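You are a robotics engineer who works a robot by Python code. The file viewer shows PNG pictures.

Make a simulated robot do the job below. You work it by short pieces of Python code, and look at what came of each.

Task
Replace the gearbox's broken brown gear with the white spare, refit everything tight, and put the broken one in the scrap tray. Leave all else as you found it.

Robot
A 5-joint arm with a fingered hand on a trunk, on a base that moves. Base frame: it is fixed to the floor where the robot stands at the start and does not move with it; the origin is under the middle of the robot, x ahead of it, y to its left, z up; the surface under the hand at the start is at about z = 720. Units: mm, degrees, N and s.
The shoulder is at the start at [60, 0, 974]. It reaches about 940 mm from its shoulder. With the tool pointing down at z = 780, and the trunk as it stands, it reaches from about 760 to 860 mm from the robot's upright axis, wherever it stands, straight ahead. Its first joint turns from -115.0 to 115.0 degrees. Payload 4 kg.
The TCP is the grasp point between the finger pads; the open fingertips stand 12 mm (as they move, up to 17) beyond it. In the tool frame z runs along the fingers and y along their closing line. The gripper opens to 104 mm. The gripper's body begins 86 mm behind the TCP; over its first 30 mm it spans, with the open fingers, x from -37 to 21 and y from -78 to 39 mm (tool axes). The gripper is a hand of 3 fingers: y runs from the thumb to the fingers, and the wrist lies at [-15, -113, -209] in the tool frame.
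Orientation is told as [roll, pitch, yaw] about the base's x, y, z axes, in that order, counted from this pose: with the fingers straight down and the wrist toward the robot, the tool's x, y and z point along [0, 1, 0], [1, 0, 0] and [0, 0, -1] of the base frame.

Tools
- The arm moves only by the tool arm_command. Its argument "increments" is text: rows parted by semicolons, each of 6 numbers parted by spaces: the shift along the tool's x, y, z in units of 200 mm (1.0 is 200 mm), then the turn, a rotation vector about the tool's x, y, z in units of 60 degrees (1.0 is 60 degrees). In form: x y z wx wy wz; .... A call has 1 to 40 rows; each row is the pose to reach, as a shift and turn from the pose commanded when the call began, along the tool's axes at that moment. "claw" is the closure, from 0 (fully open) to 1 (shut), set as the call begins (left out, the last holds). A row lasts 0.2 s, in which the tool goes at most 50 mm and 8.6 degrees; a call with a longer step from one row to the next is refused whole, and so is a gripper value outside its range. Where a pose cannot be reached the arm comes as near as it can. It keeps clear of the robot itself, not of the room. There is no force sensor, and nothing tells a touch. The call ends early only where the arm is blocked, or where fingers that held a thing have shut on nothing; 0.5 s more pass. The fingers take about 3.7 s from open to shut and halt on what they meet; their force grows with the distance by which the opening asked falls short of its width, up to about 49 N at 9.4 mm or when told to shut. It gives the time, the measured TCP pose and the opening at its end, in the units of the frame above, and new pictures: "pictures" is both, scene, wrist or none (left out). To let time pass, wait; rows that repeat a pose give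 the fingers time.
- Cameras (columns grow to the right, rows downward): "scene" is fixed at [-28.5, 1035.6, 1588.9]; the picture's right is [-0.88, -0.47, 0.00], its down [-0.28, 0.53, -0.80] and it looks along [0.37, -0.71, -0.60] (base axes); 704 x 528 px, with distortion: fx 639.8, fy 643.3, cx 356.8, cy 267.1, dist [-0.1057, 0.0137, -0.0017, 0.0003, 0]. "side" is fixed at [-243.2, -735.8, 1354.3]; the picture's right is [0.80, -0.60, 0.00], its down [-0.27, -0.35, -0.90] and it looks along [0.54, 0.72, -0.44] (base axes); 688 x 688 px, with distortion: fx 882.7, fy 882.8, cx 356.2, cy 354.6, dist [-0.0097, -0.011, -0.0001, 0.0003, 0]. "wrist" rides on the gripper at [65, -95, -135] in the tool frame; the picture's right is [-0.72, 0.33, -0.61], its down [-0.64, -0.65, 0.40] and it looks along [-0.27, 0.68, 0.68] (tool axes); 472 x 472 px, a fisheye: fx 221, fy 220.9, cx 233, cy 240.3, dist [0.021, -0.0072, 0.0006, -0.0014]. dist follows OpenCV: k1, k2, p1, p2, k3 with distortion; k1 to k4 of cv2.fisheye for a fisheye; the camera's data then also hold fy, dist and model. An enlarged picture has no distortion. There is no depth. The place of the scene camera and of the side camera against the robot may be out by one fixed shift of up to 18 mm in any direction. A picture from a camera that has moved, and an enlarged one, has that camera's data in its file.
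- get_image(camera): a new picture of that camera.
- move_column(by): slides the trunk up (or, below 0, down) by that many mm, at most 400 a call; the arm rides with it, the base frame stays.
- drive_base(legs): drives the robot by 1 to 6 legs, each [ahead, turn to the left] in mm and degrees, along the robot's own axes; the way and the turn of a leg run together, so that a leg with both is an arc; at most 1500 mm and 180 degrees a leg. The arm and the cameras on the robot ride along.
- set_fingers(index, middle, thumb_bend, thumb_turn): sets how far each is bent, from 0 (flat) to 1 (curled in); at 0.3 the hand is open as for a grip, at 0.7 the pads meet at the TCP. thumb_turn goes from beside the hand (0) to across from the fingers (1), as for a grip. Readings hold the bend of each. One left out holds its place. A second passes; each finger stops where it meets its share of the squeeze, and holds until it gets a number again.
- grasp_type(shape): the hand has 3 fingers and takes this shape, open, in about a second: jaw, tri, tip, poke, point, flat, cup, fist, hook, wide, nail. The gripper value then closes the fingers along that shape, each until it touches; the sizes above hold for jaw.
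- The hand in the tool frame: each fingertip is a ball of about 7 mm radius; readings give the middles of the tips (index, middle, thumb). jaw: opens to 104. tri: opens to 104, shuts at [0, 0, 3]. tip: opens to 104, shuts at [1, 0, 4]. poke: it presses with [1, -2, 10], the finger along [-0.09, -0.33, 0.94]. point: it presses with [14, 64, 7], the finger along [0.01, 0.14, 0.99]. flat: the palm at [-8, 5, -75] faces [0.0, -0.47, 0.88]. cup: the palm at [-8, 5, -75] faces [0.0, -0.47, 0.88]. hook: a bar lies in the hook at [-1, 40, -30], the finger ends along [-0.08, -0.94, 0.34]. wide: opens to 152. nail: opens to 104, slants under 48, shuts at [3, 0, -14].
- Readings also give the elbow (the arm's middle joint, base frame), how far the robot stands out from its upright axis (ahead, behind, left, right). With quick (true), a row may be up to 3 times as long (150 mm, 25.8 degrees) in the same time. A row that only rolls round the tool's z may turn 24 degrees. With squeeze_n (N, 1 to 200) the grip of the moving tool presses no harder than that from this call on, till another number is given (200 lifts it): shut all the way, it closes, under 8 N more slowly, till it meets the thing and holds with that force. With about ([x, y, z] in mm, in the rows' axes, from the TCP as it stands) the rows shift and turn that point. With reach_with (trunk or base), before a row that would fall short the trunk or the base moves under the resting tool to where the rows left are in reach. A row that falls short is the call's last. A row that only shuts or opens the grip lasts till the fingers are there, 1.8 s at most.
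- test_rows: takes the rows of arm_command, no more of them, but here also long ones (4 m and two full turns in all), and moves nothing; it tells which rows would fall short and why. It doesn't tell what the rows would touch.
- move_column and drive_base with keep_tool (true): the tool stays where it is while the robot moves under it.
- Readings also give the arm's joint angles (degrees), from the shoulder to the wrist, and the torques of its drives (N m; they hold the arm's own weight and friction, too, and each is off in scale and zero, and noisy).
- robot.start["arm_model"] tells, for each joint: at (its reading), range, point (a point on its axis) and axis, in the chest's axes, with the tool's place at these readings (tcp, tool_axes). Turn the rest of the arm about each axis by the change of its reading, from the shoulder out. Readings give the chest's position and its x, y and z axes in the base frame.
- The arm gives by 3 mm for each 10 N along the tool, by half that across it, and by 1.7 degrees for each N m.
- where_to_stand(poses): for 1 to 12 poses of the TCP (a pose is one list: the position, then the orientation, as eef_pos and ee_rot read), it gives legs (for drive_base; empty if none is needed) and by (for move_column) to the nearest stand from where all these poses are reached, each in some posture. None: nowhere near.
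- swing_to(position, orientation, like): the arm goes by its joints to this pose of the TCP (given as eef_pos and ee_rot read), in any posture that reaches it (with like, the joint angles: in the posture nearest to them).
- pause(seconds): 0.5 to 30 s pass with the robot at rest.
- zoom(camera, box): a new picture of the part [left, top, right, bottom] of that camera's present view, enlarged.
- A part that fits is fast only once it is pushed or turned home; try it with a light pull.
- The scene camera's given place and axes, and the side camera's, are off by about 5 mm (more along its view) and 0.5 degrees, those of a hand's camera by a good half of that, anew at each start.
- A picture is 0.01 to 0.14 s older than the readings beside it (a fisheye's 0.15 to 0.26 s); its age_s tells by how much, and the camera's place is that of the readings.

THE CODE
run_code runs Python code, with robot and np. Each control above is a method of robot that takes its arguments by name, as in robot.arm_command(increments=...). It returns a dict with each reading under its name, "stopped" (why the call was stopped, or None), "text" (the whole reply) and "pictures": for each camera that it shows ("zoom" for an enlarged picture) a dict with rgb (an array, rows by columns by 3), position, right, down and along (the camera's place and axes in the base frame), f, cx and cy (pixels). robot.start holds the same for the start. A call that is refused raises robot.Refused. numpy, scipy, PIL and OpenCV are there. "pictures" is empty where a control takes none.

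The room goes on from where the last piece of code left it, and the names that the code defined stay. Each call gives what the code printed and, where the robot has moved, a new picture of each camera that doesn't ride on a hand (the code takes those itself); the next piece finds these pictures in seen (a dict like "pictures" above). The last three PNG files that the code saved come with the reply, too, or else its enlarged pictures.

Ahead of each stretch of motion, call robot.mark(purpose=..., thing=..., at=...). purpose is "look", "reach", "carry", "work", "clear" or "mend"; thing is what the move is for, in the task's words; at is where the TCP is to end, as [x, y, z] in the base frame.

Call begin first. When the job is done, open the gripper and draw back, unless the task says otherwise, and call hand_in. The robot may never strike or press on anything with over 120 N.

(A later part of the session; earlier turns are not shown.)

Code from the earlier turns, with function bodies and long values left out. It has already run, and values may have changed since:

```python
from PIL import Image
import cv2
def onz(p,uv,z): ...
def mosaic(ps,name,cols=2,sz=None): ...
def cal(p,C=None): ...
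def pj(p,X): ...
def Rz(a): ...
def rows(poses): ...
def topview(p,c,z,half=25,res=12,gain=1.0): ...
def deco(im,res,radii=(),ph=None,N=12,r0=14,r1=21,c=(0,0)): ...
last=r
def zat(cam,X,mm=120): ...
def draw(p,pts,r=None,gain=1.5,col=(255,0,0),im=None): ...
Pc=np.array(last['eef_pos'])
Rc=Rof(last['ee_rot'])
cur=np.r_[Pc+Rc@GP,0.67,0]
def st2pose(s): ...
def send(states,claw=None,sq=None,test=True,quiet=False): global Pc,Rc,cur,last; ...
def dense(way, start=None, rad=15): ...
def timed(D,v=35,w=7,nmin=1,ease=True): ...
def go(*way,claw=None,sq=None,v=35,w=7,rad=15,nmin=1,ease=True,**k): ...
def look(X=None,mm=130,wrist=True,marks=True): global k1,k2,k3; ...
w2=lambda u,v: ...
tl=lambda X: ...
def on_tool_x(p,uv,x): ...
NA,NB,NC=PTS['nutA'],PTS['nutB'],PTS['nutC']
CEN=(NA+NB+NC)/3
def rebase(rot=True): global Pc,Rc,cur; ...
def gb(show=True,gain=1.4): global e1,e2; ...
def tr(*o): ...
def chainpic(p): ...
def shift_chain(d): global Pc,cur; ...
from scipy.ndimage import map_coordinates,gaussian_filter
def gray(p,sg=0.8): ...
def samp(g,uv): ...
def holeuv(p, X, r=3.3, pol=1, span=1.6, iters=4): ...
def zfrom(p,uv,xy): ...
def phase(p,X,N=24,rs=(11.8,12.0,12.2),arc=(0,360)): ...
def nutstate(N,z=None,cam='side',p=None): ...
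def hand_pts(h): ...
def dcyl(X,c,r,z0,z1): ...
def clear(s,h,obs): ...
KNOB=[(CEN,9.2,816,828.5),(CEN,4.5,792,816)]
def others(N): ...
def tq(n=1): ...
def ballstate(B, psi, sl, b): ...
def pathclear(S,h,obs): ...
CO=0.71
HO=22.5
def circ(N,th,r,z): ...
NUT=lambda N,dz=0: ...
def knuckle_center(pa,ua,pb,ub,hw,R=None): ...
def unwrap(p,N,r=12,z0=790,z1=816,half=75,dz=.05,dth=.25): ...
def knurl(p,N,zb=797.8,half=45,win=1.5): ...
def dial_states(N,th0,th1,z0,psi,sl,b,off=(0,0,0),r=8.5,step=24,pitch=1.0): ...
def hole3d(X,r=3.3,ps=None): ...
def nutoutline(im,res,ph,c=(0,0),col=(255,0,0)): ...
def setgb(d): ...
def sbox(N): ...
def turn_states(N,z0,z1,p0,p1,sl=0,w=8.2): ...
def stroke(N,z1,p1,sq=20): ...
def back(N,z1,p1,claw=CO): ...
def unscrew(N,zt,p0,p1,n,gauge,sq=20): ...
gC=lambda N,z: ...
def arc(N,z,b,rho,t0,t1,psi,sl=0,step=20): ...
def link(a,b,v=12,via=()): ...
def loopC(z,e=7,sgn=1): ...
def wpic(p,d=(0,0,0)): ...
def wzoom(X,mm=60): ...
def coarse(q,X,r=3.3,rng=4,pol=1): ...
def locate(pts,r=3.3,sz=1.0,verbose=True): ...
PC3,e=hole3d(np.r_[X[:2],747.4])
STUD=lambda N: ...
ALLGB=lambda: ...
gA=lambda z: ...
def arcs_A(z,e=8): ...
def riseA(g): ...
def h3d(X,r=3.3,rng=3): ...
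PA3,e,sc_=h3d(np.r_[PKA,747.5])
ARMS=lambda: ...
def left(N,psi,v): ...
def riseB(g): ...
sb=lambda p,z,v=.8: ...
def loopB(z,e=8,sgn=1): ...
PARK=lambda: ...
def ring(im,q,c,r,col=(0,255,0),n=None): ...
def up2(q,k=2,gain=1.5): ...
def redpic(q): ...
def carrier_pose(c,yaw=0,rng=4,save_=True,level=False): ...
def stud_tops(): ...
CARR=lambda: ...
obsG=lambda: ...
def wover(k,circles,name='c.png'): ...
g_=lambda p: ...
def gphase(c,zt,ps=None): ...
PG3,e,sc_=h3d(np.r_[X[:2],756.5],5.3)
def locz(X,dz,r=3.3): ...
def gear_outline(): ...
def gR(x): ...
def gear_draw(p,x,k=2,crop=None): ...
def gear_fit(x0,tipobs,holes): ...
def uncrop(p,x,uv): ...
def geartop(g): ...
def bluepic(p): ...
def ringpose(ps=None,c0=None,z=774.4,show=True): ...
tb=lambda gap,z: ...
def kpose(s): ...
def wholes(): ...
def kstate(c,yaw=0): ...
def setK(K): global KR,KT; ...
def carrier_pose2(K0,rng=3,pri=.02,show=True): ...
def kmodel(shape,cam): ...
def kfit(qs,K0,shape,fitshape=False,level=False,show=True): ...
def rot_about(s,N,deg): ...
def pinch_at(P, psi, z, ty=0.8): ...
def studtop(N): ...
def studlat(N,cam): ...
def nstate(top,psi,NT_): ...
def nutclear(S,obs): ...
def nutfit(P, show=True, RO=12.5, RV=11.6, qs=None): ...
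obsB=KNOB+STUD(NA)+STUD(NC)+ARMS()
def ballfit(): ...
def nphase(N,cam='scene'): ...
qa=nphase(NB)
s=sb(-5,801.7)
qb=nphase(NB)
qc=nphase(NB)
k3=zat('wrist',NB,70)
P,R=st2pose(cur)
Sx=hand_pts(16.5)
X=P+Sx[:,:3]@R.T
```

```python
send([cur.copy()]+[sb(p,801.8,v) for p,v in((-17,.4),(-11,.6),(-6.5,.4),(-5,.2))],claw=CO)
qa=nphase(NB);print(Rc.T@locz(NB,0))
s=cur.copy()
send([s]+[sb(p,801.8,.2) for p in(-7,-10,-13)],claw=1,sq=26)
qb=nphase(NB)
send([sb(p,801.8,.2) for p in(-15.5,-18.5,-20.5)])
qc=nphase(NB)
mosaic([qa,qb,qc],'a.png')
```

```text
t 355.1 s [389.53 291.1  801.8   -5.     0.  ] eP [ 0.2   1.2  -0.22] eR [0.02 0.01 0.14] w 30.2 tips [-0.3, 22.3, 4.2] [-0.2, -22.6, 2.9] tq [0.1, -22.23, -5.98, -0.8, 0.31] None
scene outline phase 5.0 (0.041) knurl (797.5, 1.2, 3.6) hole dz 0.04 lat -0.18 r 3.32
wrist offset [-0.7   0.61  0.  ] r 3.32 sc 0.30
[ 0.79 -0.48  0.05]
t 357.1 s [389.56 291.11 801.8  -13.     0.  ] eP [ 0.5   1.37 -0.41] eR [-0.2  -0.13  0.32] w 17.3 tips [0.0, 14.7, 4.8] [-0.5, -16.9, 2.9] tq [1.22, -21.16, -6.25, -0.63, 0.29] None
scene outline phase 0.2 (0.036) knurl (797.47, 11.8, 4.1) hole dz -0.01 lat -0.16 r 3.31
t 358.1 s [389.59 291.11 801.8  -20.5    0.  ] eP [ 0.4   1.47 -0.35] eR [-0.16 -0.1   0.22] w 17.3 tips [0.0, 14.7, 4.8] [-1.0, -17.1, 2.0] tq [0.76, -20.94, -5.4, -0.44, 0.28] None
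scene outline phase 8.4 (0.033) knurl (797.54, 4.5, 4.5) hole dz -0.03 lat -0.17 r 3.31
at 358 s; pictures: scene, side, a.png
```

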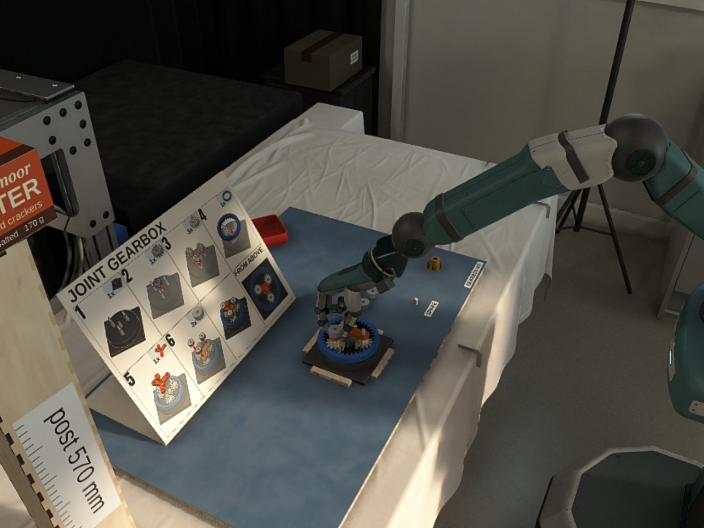

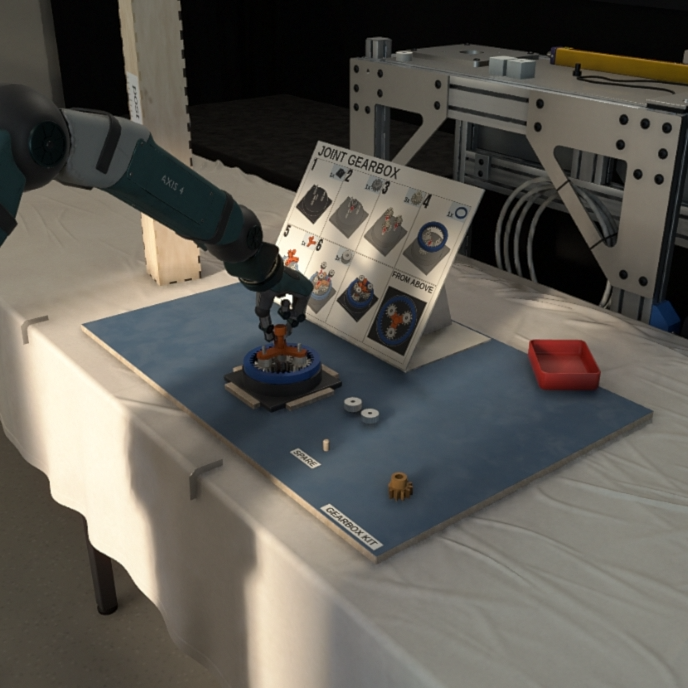

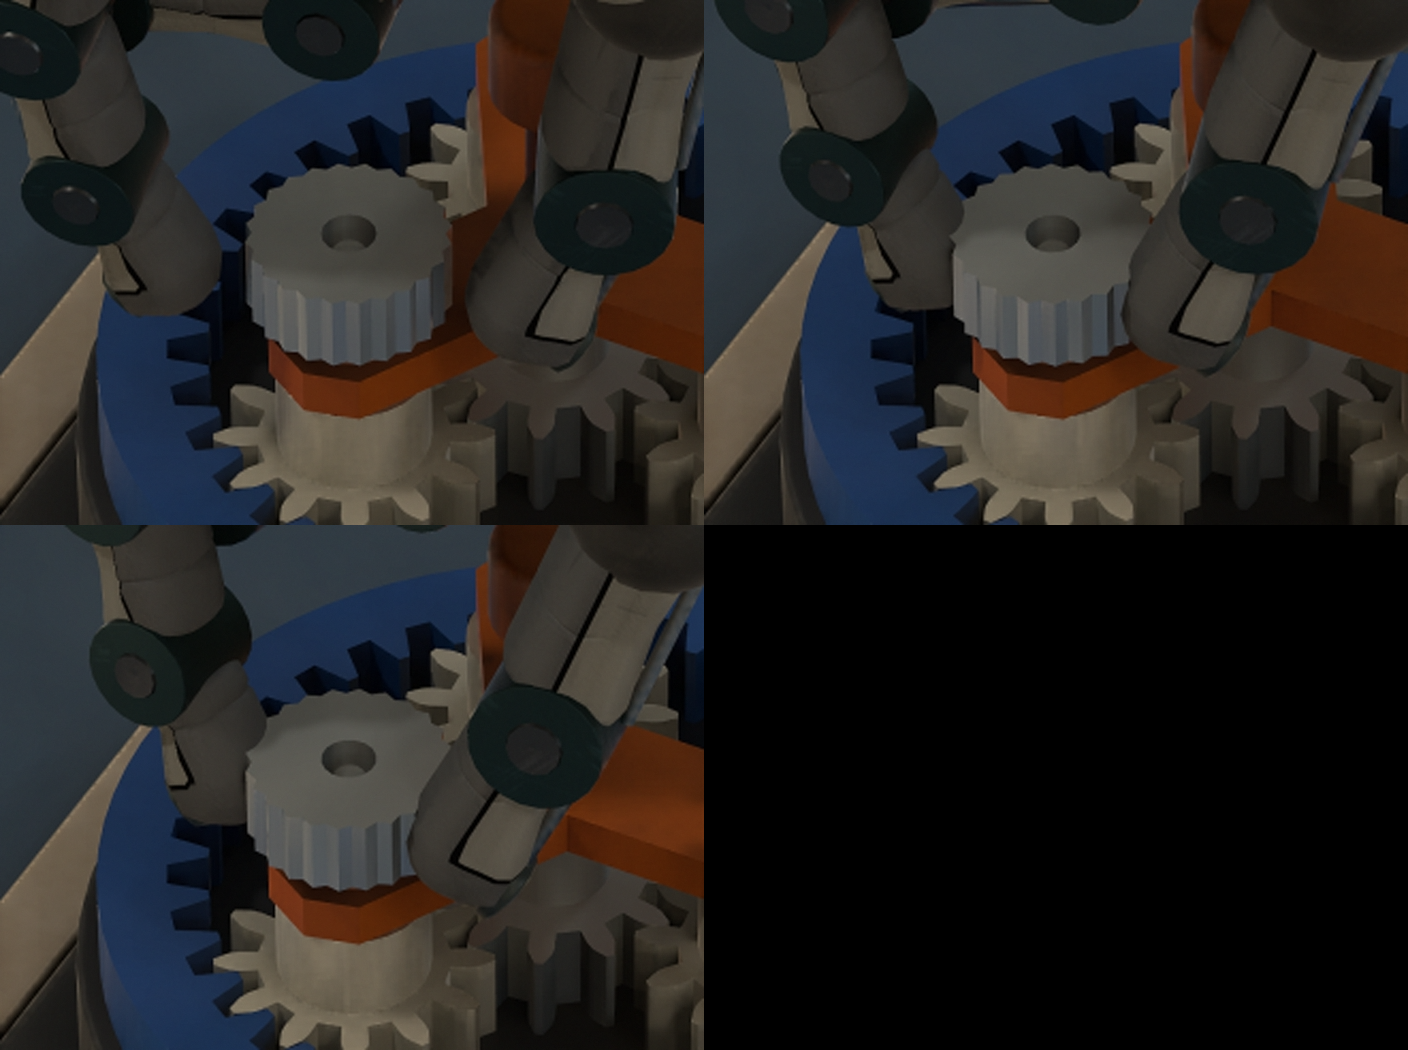

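```python
def nph(N,cam='scene'):
    q=cal(zat(cam,N-[0,0,5],50));uv,r,e=holeuv(q,N);P=onz(q,uv,N[2])
    im=gaussian_filter(np.log(q['rgb'].astype(np.float32)+10),(1.2,1.2,0));gy,gx=np.gradient(im,axis=(0,1));gx=[np.ascontiguousarray(gx[...,c]) for c in range(3)];gy=[np.ascontiguousarray(gy[...,c]) for c in range(3)]
    k=np.arange(49);fr=np.array([.2,.35,.5,.65,.8]);sc=[];PH=np.arange(0,15,.25)
    for ph in PH:
        a=np.radians(ph+7.5*k);rr=np.where(k%2==0,12.6,11.7);u=pj(q,P+np.c_[rr*np.cos(a),rr*np.sin(a),0*a]);d=u[1:]-u[:-1];L=np.linalg.norm(d,axis=1);n=np.c_[d[:,1],-d[:,0]]/L[:,None];U=u[:-1,None]+d[:,None]*fr[None,:,None]
        gg=np.sqrt(sum((samp(gx[c],U)*n[:,:1]+samp(gy[c],U)*n[:,1:])**2 for c in range(3)));sc.append((np.sqrt(gg.mean(1))*L).sum()/L.sum())
    c=(np.array(sc)*np.exp(2j*np.pi*PH/15)).mean();kn=knurl(q,P,N[2]-10.3,half=35,win=1.2);z,lat=zfrom(q,uv,N);ph=np.degrees(np.angle(c))/24%15
    print('   ',cam,'outline phase %.1f (%.3f) knurl'%(ph,abs(c)),kn,'hole dz %.2f lat %.2f r %.2f'%(z-N[2],lat,r));return ph,q
dcw=lambda a,b:(a-b+3)%15-3
def tightB():
    send([cur.copy()]+[sb(p,801.8,.2) for p in(-17,-11,-6.5,-5)],claw=CO);a,qa=nph(NB)
    send([cur.copy()]+[sb(p,801.8,.1) for p in(-7,-10,-13)],claw=1,sq=26);b,qb=nph(NB)
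    send([sb(p,801.8,.1) for p in(-15.5,-18.5,-20.5)]);c,qc=nph(NB)
    print('turned %.1f + %.1f'%(dcw(a,b),dcw(b,c)));mosaic([qa,qc],'a.png');return dcw(a,b),dcw(b,c)
for i in range(2):
    t1,t2=tightB()
    if t2<3: break
```

```text
t 360.0 s [389.53 291.1  801.8   -5.     0.  ] eP [ 0.3  -0.   -0.42] eR [-0.17 -0.05  0.24] w 31.4 tips [0.0, 22.1, 4.4] [0.3, -23.0, 3.4] tq [0.28, -21.57, -6.11, -0.78, 0.42] None
    scene outline phase 8.3 (0.042) knurl (797.53, 4.5, 3.1) hole dz 0.05 lat -0.17 r 3.31
t 361.9 s [389.57 291.01 801.8  -13.     0.  ] eP [ 0.18  3.77 -1.11] eR [-0.33  0.05  0.53] w 17.2 tips [0.7, 14.3, 4.2] [-0.8, -17.1, 1.7] tq [3.68, -22.57, -6.31, -0.31, 0.16] None
    scene outline phase 2.1 (0.033) knurl (797.48, 13.7, 4.4) hole dz -0.02 lat -0.17 r 3.31
t 362.8 s [389.59 291.01 801.8  -20.5    0.  ] eP [ 0.5   4.27 -1.25] eR [-0.16 -0.2   0.43] w 17.3 tips [0.7, 14.3, 4.2] [-0.8, -17.1, 1.7] tq [3.68, -22.0, -4.73, -0.18, 0.25] None
    scene outline phase 11.1 (0.034) knurl (797.48, 7.1, 6.5) hole dz -0.03 lat -0.16 r 3.31
turned 6.2 + 6.0
t 364.9 s [389.53 291.1  801.8   -5.     0.  ] eP [-0.1   1.3  -0.52] eR [ 0.14 -0.37  0.04] w 28.9 tips [-0.5, 22.7, 4.9] [0.2, -23.1, 3.3] tq [0.2, -21.66, -6.41, -0.86, 0.32] None
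    scene outline phase 11.5 (0.041) knurl (797.5, 8.1, 1.8) hole dz 0.04 lat -0.16 r 3.31
t 366.8 s [389.57 291.01 801.8  -13.     0.  ] eP [-1.92  3.27 -1.21] eR [-0.21 -0.04  0.43] w 16.3 tips [0.1, 14.6, 3.8] [0.4, -16.1, 3.4] tq [2.99, -22.42, -7.16, -1.12, 0.17] None
    scene outline phase 11.0 (0.034) knurl (797.47, 7.6, 6.1) hole dz -0.02 lat -0.16 r 3.31
t 367.7 s [389.59 291.01 801.8  -20.5    0.  ] eP [-2.    3.97 -1.35] eR [-0.35 -0.31  0.63] w 15.9 tips [1.3, 15.4, 4.0] [-1.8, -15.7, 2.6] tq [5.63, -21.56, -5.56, -0.31, 0.1] None
    scene outline phase 10.2 (0.032) knurl (797.49, 6.4, 7.0) hole dz -0.01 lat -0.16 r 3.31
turned 0.5 + 0.8
at 368 s; pictures: scene, side, a.png
```

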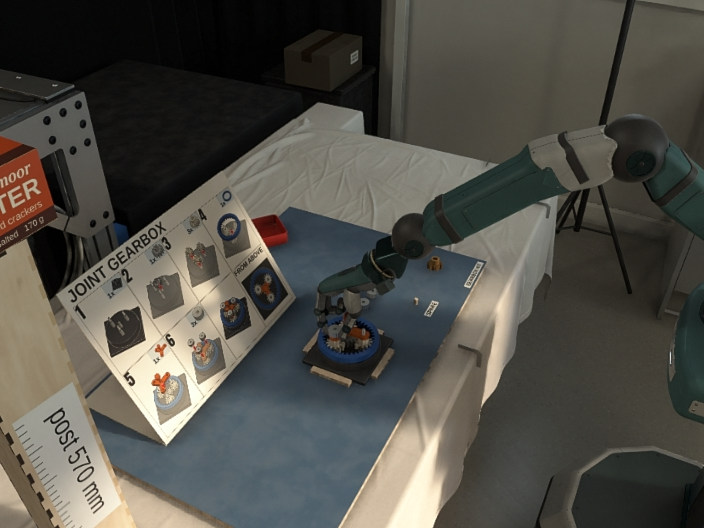

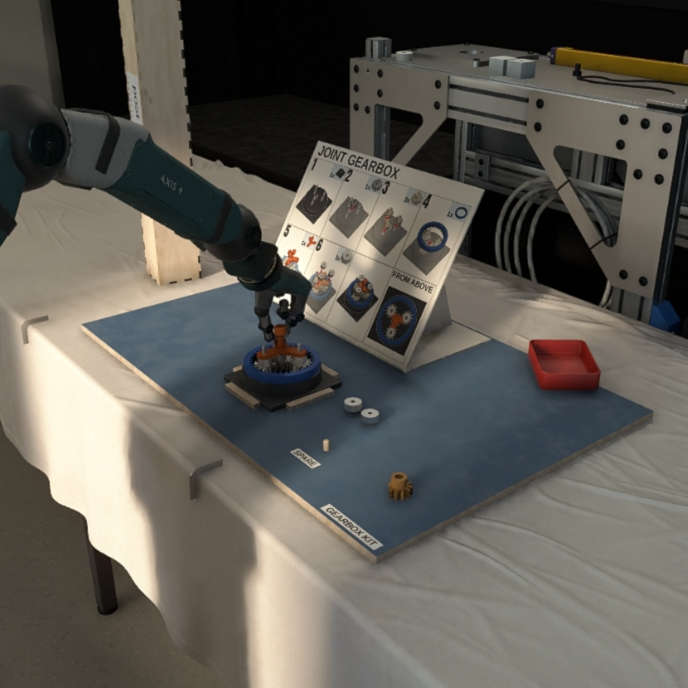

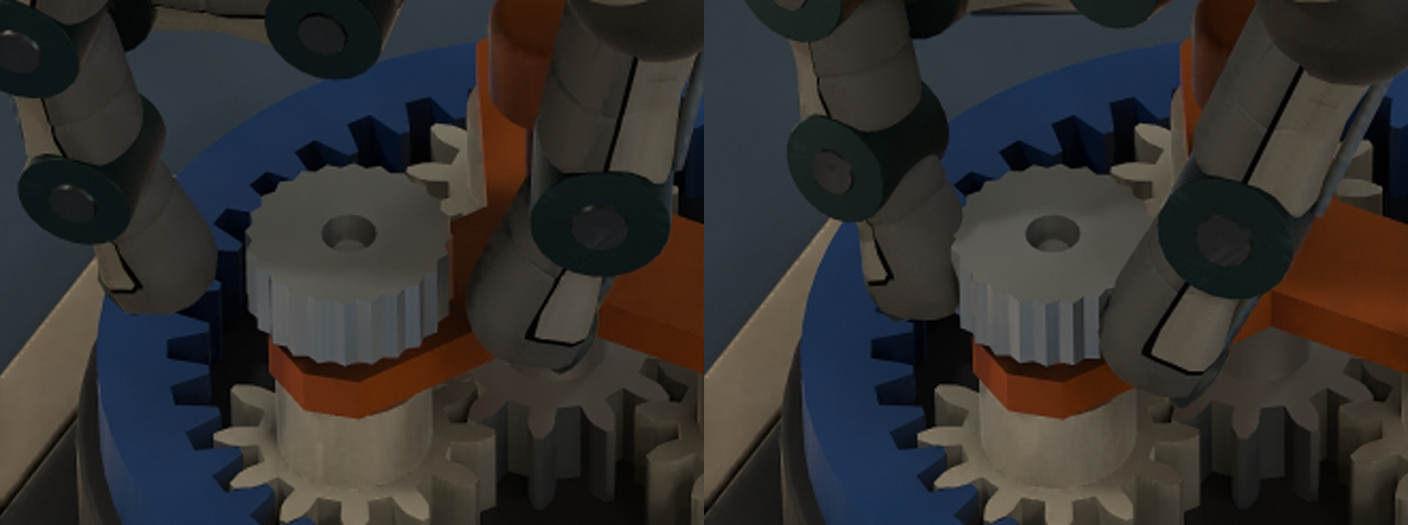

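```python
obsA=KNOB+NUT(NB)+STUD(NC)+ARMS()
for p in(10,14,18,22,26,30,35,40,45,48): print(p,[[float(round(clear(np.r_[NA[:2],z,p,0],h,obsA),1)) for z in(830,818,810,805.5,801.7)] for h in(17,22.5)])
PA4=h3d(np.r_[PA3[:2],747.47]);PC4=h3d(np.r_[PC3[:2],747.47]);print(PA4,PC4)
c,La,Lb=arcs_A(805);L=([c]+La+Lb)[::-1][1:]
print(np.array(L),len(L))
for z,gg in((805,3),(802.2,0)):
    c,La,Lb=arcs_A(z);L=([c]+La+Lb)[::-1][1:];print(pathclear(L,HO,obsA),pathclear(L,HO,NUT(NA,gg)))
```

```text
10 [[2.7, 1.4, 1.4, 2.1, 2.0], [1.0, 0.9, 1.8, 2.0, 2.0]]
14 [[3.8, 3.6, 3.7, 4.2, 2.1], [2.6, 2.5, 3.8, 4.6, 2.9]]
18 [[4.9, 4.9, 5.8, 6.0, 2.2], [4.2, 4.1, 5.6, 6.8, 3.4]]
22 [[6.1, 6.1, 7.3, 6.1, 2.5], [5.8, 5.8, 7.3, 7.3, 4.0]]
26 [[7.3, 7.3, 8.7, 6.3, 2.7], [7.4, 7.4, 8.8, 7.8, 4.6]]
30 [[8.6, 8.5, 9.8, 6.4, 2.8], [9.0, 9.0, 10.3, 8.3, 5.4]]
35 [[10.1, 10.0, 10.9, 6.6, 3.1], [11.0, 11.0, 12.1, 9.1, 6.3]]
40 [[11.5, 11.5, 11.0, 6.8, 3.4], [12.9, 12.9, 13.1, 9.5, 6.8]]
45 [[13.0, 13.0, 11.2, 7.0, 3.8], [14.7, 14.7, 13.4, 9.9, 7.3]]
48 [[13.8, 13.8, 11.3, 7.2, 4.0], [15.8, 15.8, 13.6, 10.1, 7.6]]
(array([409.85,  94.58, 747.44]), 0.08, array([0.3 , 3.28, 0.3 , 3.3 ])) (array([410.82, 135.21, 747.48]), 0.07, array([0.3 , 3.3 , 0.3 , 3.29]))
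[[351.4  265.14 804.81  35.     0.  ]
 [353.48 268.61 804.62  35.     0.  ]
 [355.57 272.09 804.43  35.     0.  ]
 [352.32 273.05 804.43  35.     0.  ]
 [349.43 274.87 804.43  35.     0.  ]
 [347.12 277.41 804.43  35.     0.  ]
 [345.6  280.46 804.43  35.     0.  ]
 [344.97 283.79 804.43  35.     0.  ]
 [345.28 287.14 804.43  35.     0.  ]
 [336.2  292.4  804.43  35.     0.  ]
 [331.79 283.96 804.71  35.     0.  ]
 [327.38 275.53 804.99  35.     0.  ]
 [322.97 267.1  805.27  35.     0.  ]
 [318.56 258.67 805.55  35.     0.  ]
 [327.33 252.43 805.55  35.     0.  ]
 [329.71 254.19 805.55  35.     0.  ]
 [332.46 255.24 805.55  35.     0.  ]
 [335.37 255.5  805.55  35.     0.  ]
 [338.21 254.94 805.55  35.     0.  ]
 [340.75 253.61 805.55  35.     0.  ]
 [342.8  251.61 805.55  35.     0.  ]
 [344.2  249.11 805.55  35.     0.  ]
 [345.9  253.29 805.36  35.     0.  ]
 [347.6  257.48 805.18  35.     0.  ]
 [349.31 261.66 805.    35.     0.  ]] 25
[ 8.2  6.   4.6  4.7  4.6  4.6  4.6  4.6  4.6  8.9 11.3 16.2 13.5 10.6  5.8  5.8  5.8  5.8  5.8  5.8  5.8  5.8  5.6  5.7  7.1] [-0.8 -4.6 -8.3 -8.5 -8.7 -8.9 -9.  -9.1 -9.2  0.8  3.9  9.7  6.9  2.8 -8.2 -8.1 -8.  -8.  -8.  -8.  -8.  -8.1 -4.6 -0.6  3.2]
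[ 6.1  3.5  1.9  1.9  1.9  1.8  1.8  1.8  1.8  7.   9.6 14.8 11.9  8.7  3.   3.   3.   3.   3.   3.   3.   3.   2.8  3.   4.8] [-0.8 -4.6 -8.3 -8.5 -8.7 -8.9 -9.  -9.1 -9.2  0.8  3.9  9.7  6.9  2.8 -8.2 -8.1 -8.  -8.  -8.  -8.  -8.  -8.1 -4.6 -0.6  3.2]
at 368 s; pictures: 944_zoom.png, 945_zoom.png, 946_zoom.png
```

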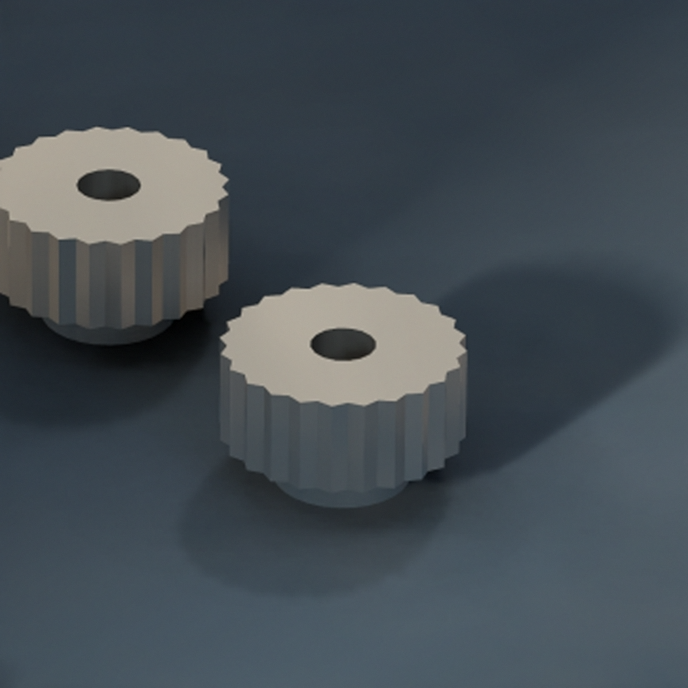

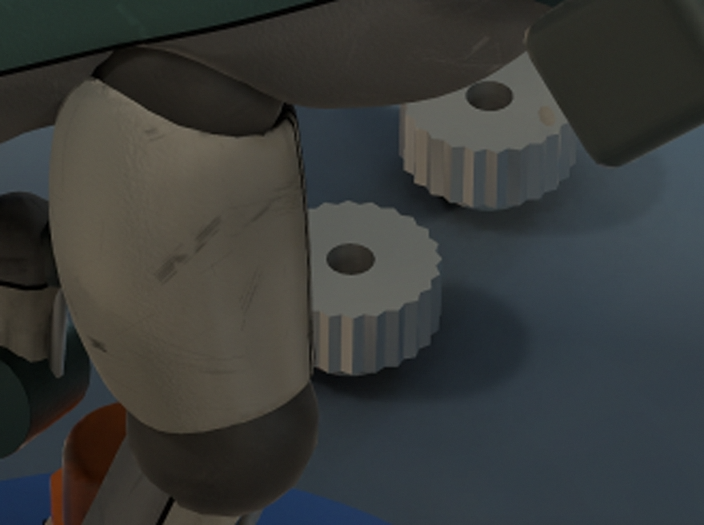

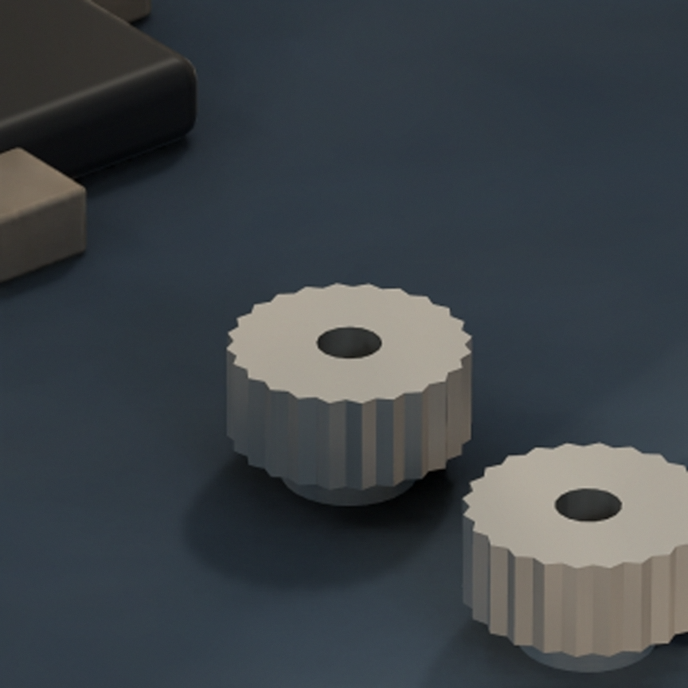

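```python
PA4=PA4[0];PC4=PC4[0]
robot.mark(purpose='clear',thing='thumb nut',at=[float(cur[0]),float(cur[1]),805.4])
send([sb(-20.5,801.9,.6)],claw=.69)
phB=nph(NB)[0]
sP=pinch_at(PA4,35,748,0)
S=list(timed(dense([cur+[0,2,40,0,0],[sP[0]-6,sP[1]+80,842,12,0],sP+[0,0,35,0,0],sP],rad=30),35,7.5))
obs=KNOB+STUD(NA)+NUT(NB)+STUD(NC)+ALLGB()+PARK()[:2]+[(PG3,17,732,757),(np.array([320.7,73.7]),5,732,750)]
cl=pathclear(S,23.5,obs);print(len(S),cl);assert cl.min()>2
robot.mark(purpose='reach',thing='thumb nut',at=[float(sP[0]),float(sP[1]),746])
send(S+[sP])
d=locate([PA4,PC4])
look(PA4,110)
```

```text
t 368.9 s [389.58 291.51 801.9  -20.5    0.  ] eP [ 0.31  1.17 -1.55] eR [-0.26 -0.11  0.39] w 32.3 tips [-0.1, 22.8, 4.4] [-0.3, -25.4, 3.2] tq [0.36, -20.98, -6.39, -0.8, 0.3] None
    scene outline phase 10.6 (0.042) knurl (797.5, 7.2, 3.2) hole dz 0.07 lat -0.17 r 3.31
13 [ 4.9  8.5  5.7 14.5 37.8 50.8 63.1 68.6 54.8 40.4 22.9  7.6  3.6]
t 372.1 s [409.85  94.58 748.    35.     0.  ] eP [0.99 1.06 0.03] eR [-0.04 -0.18  0.12] w 31.9 tips [-0.1, 22.8, 4.4] [0.6, -23.9, 3.7] tq [0.51, -19.61, -5.23, -0.8, 0.29] None
  hole [409.85  94.58 747.44] score 0.30 r 3.28 e 0.03 [-1.46 -0.27  0.  ]
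  hole [410.82 135.21 747.48] score 0.30 r 3.26 e 0.02 [-1.55 -0.62  0.  ]
hand offset [ 0.24  0.47  0.64  0.07 -0.    0.  ] res 0.64
at 372 s; pictures: scene, side, a.png, b.png, c.png
```

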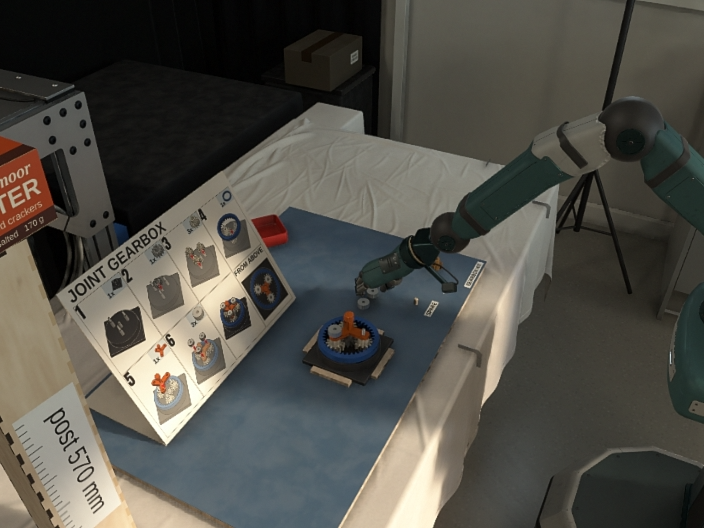

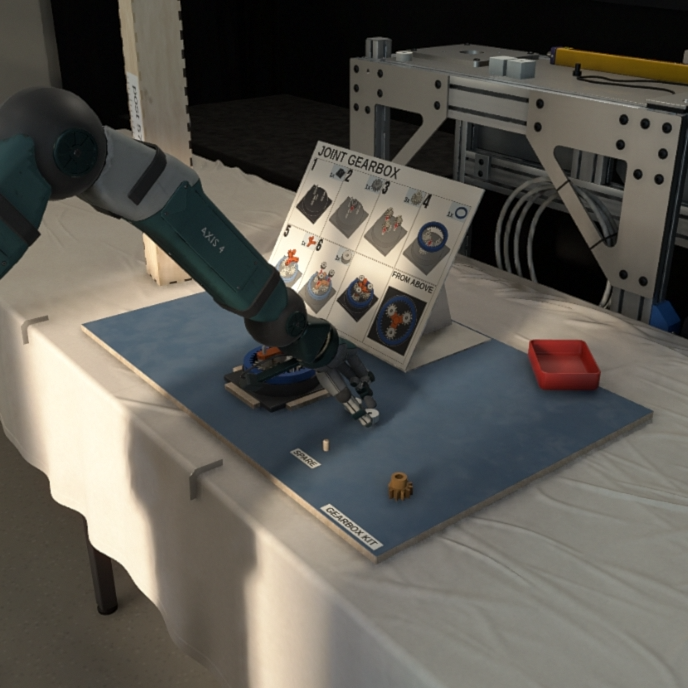

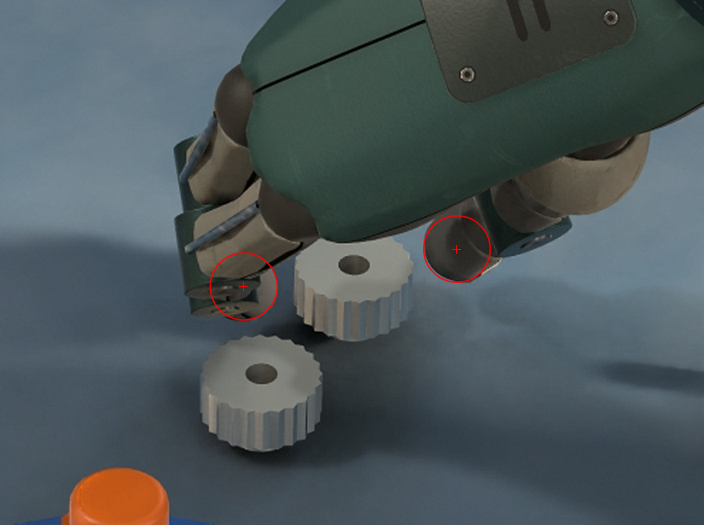

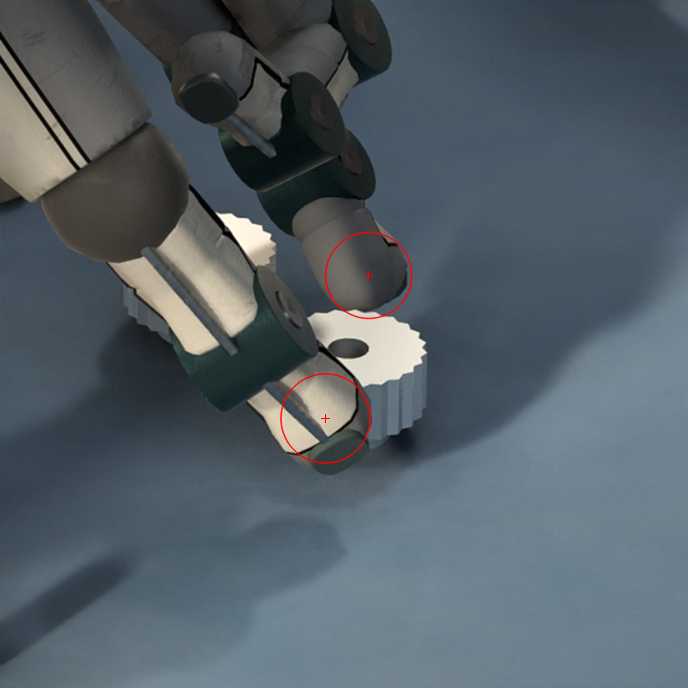

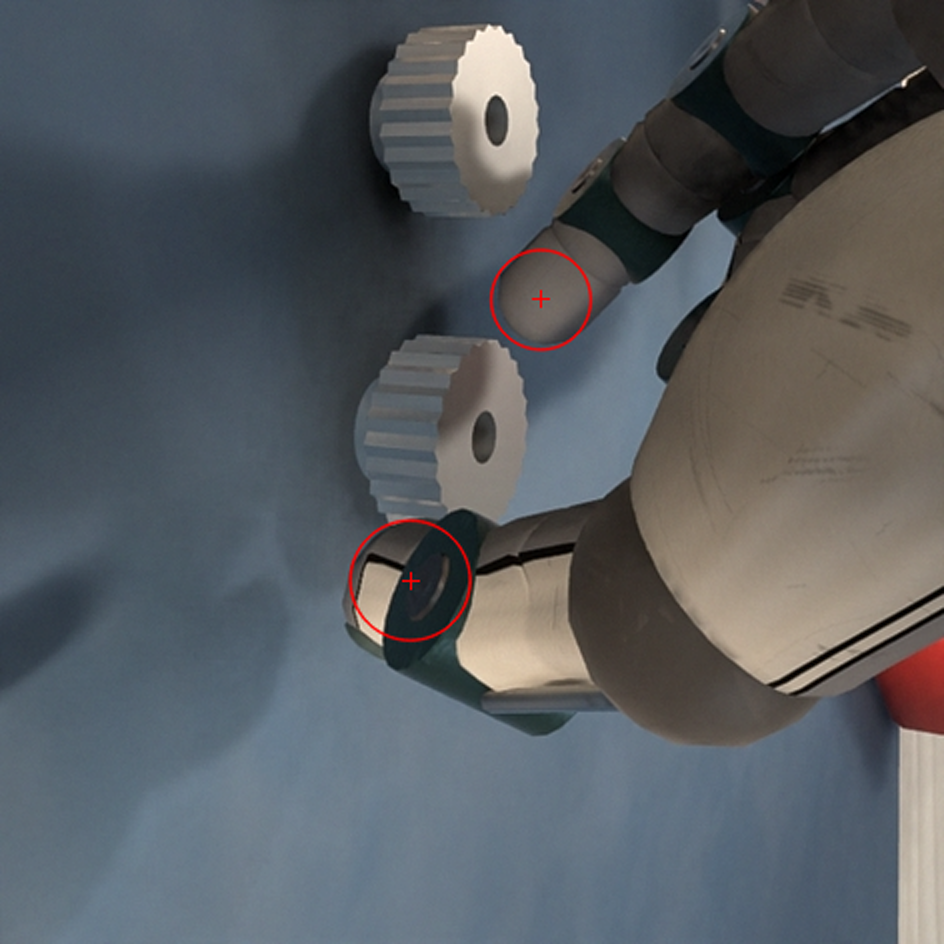

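```python
shift_chain(d)
sP=pinch_at(PA4,27,742.3,0)
send(list(timed(dense([sP]),10,4,ease=False))+[sP])
print(Rc.T@locate([PA4,PC4]))
send([sP,sP],claw=1,sq=12)
N1=h3d(PA4);print(N1)
look(PA4,90)
```

```text
t 373.3 s [409.85  94.58 742.3   27.     0.  ] eP [ 0.55 -1.66 -0.99] eR [-0.37 -0.39  0.25] w 31.9 tips [-0.1, 22.8, 4.4] [0.6, -23.9, 3.7] tq [-0.38, -19.85, -5.82, -0.87, 0.33] None
  hole [409.85  94.58 747.44] score 0.23 r 3.32 e 0.02 [0.09 0.48 0.  ]
  hole [410.82 135.21 747.48] score 0.30 r 3.28 e 0.03 [0.94 0.48 0.  ]
hand offset [-0.12 -0.51 -0.   -0.41  0.01  0.49] res 0.68
[-0.32 -0.39  0.13]
t 374.8 s [409.85  94.58 742.3   27.     0.  ] eP [ 0.75 -1.46 -0.99] eR [-0.22 -0.41  0.35] w 21.5 tips [0.1, 16.1, 3.9] [0.3, -18.3, 1.6] tq [-0.01, -20.63, -5.5, -0.84, 0.28] None
(array([410.01,  94.99, 748.27]), 0.1, array([0.3 , 3.31, 0.23, 3.3 ]))
at 375 s; pictures: scene, side, a.png, b.png, c.png
```

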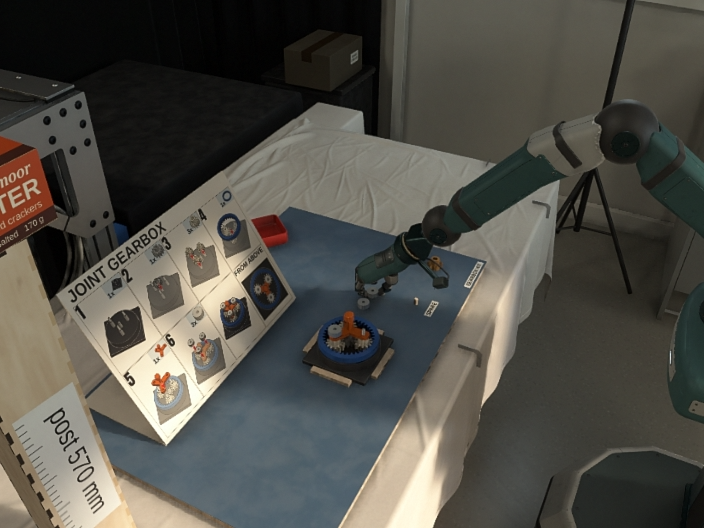

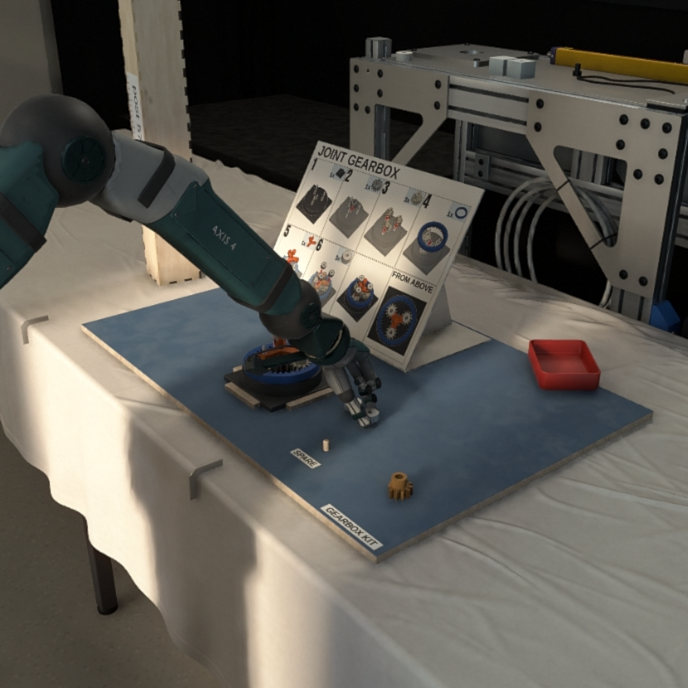

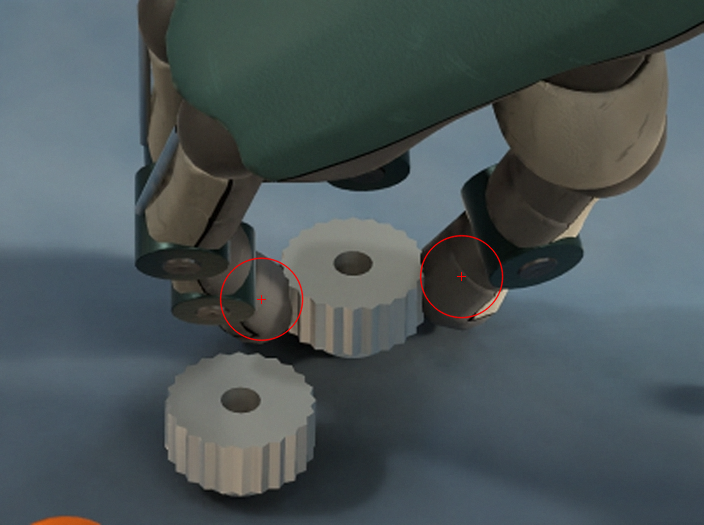

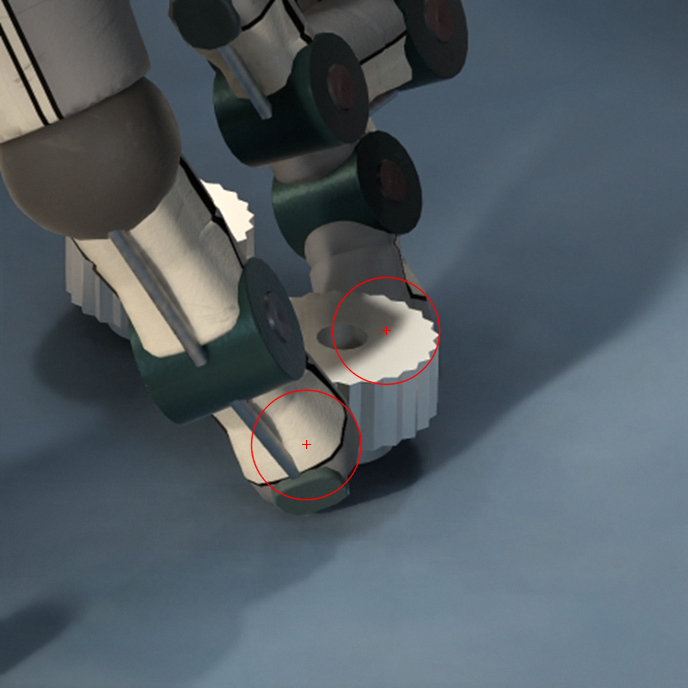

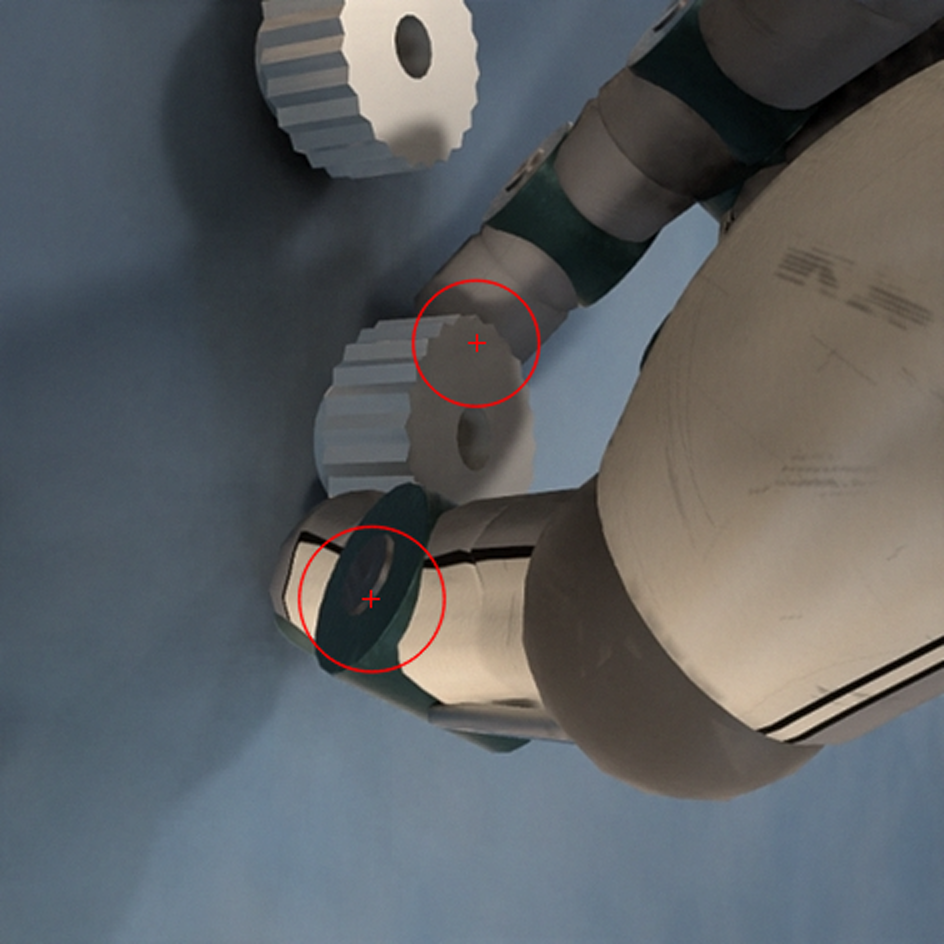

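```python
xn,Bn=nutfit(N1[0])
o=[studlat(n,c) for n,c in((NA,'scene'),)];print(o[0][:3])
assert np.hypot(*xn[:2])<4
NT=Rc.T@(N1[0]-Pc)
sT=nstate(np.r_[NA[:2],823.3],27,NT);print(sT)
robot.mark(purpose='carry',thing='thumb nut',at=[float(sT[0]),float(sT[1]),809])
S=list(timed(dense([cur+[0,0,60,0,0],sT+[0,-20,32,0,0],sT+[0,0,12,0,0],sT],rad=35),35,7))
print(pathclear(S,17,obsA),nutclear(S,obsA+PARK()[:1]))
assert pathclear(S,17,obsA).min()>2 and nutclear(S,obsA+PARK()[:1]).min()>4
send(S+[sT,sT])
X=np.r_[NA[:2],823]
N2=h3d(X);print(N2);N2=N2[0];xn,Bn=nutfit(N2);print(Bn[:2]-NA[:2])
k3=zat('wrist',X-[0,0,10],70);Image.fromarray(cv2.resize(k3['rgb'],None,fx=2,fy=2,interpolation=cv2.INTER_CUBIC)).save('c.png')
for c in('scene','side'): print(studlat(NA,c)[:3])
```

```text
nut tilt [-0.05  0.91] phase 11.3 dr 0.09 score 0.643 bottom [409.77  94.98 733.28]
(array([0.9 , 0.45]), np.float64(-0.0005190455141030892), np.float64(6.095917031397654))
[345.36 263.47 817.33  27.     0.  ]
[94.6 96.1 89.9 67.8 46.4 29.8 17.   9.2  7.   7.4] [15.7 27.6 47.4 59.  58.8 43.1 25.  13.5  7.9  7.8]
t 377.4 s [345.36 263.47 817.33  27.     0.  ] eP [-1.03  0.97 -1.92] eR [-0.09  0.04  0.16] w 21.5 tips [0.1, 16.1, 3.9] [0.3, -18.3, 1.6] tq [0.29, -18.64, -6.58, -0.77, 0.27] None
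(array([345.71, 264.14, 822.09]), 0.02, array([0.3 , 3.3 , 0.23, 3.22]))
nut tilt [-0.42  0.24] phase 11.9 dr 0.07 score 0.709 bottom [345.64 264.03 807.1 ]
[0.23 0.12]
(array([0.9 , 0.45]), np.float64(0.004830151530885729), np.float64(6.106644374323608))
(array([-0.86,  0.51]), np.float64(-0.020638020974032445), np.float64(6.079876631226126))
at 377 s; pictures: scene, side, a.png, b.png, c.png
```

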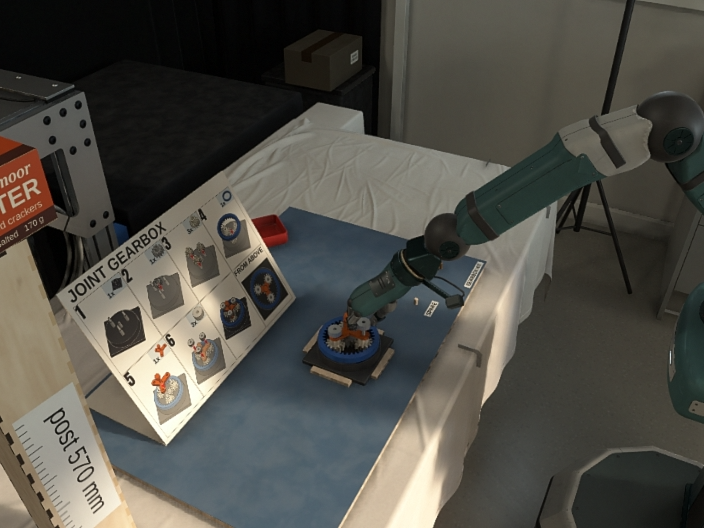

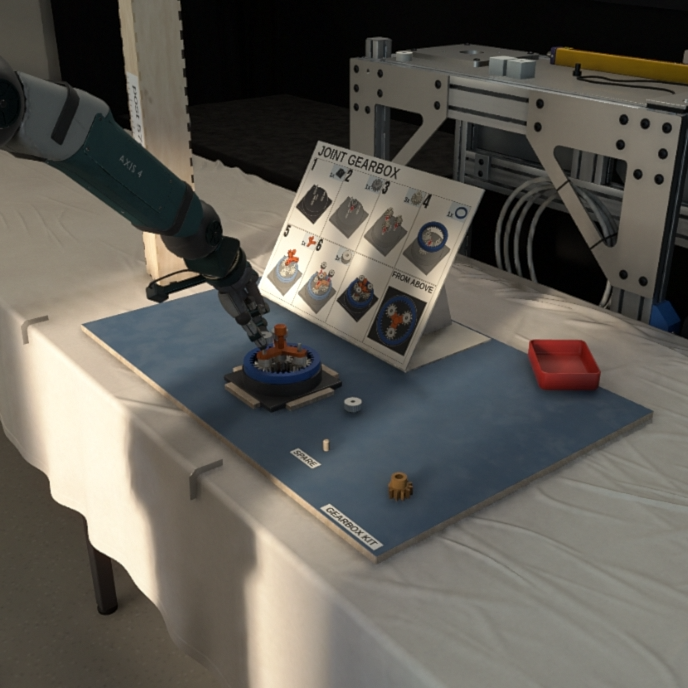

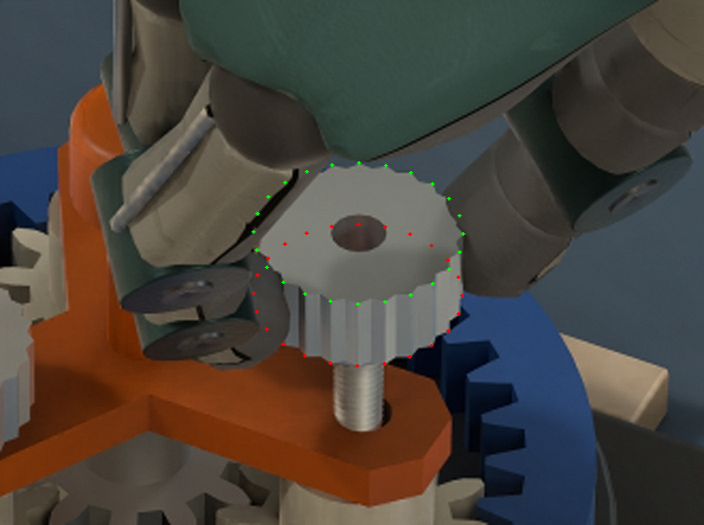

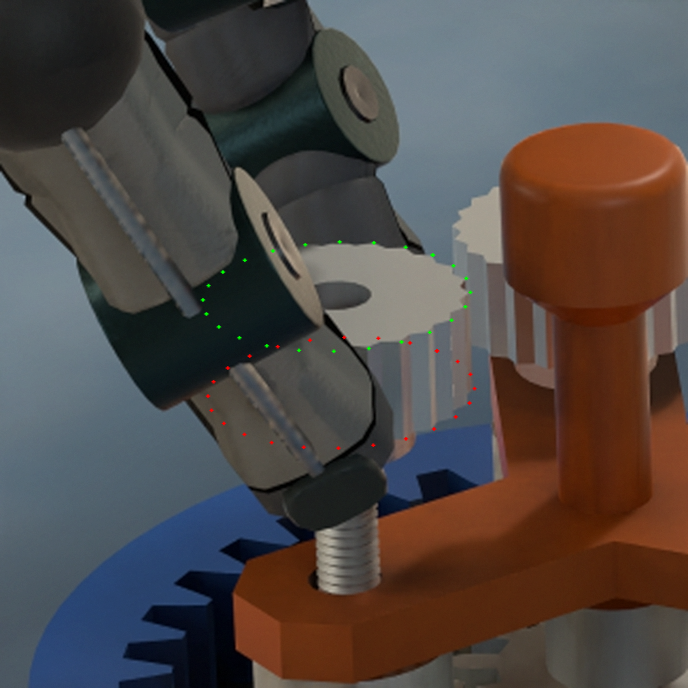

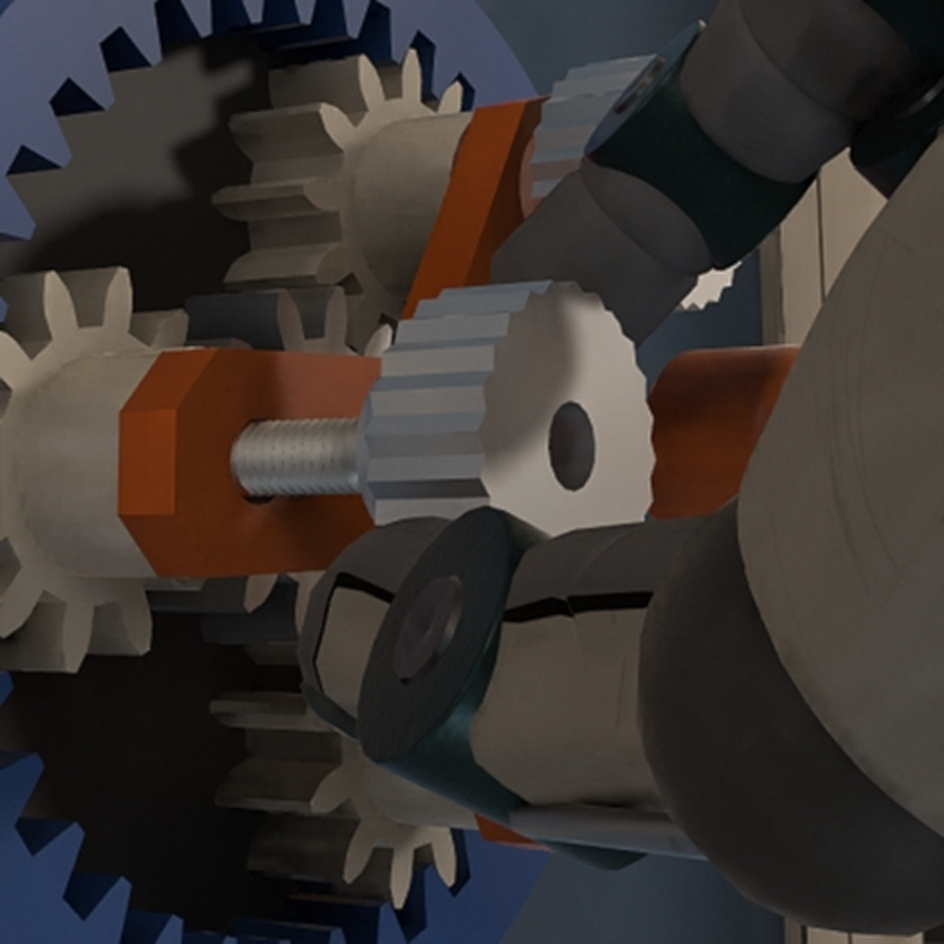

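```python
shift_chain(np.r_[(Bn[:2]+N2[:2])/2-NA[:2],N2[2]-823.3+.4])
t0=last['joint torques'][1]
send([nstate(np.r_[NA[:2],z],27,NT) for z in(821.4,820.2,818.8,817,815)])
assert last['joint torques'][1]-t0<2.5
robot.mark(purpose='work',thing='thumb nut',at=[float(NA[0]),float(NA[1]),809])
send([nstate(np.r_[NA[:2],z],p,NT) for z,p in((813,27),(811.3,27),(810.3,27),(810.1,25),(810.1,21),(810.1,19))])
gA=riseA(3);print(gA);nph(NA+[0,0,3])
look(np.r_[NA[:2],806],80,marks=False)
```

```text
t 378.9 s [345.36 263.47 809.03  27.     0.  ] eP [-1.13  0.57 -0.32] eR [-0.09  0.04  0.16] w 21.3 tips [0.1, 16.1, 3.9] [0.3, -18.3, 1.6] tq [0.1, -19.16, -6.2, -0.92, 0.27] None
t 380.6 s [344.76 264.06 804.15  19.     0.  ] eP [-0.2  -0.59 -0.73] eR [ 0.08 -0.47  0.13] w 20.8 tips [0.1, 16.1, 3.9] [-2.1, -17.8, 2.5] tq [0.69, -18.27, -5.65, -0.56, 0.34] None
(3.0, (800.48, 12.6, 4.7))
    scene outline phase 9.4 (0.049) knurl (800.47, 12.8, 4.6) hole dz 0.06 lat -0.00 r 3.31
at 381 s; pictures: scene, side, a.png, b.png, c.png
```

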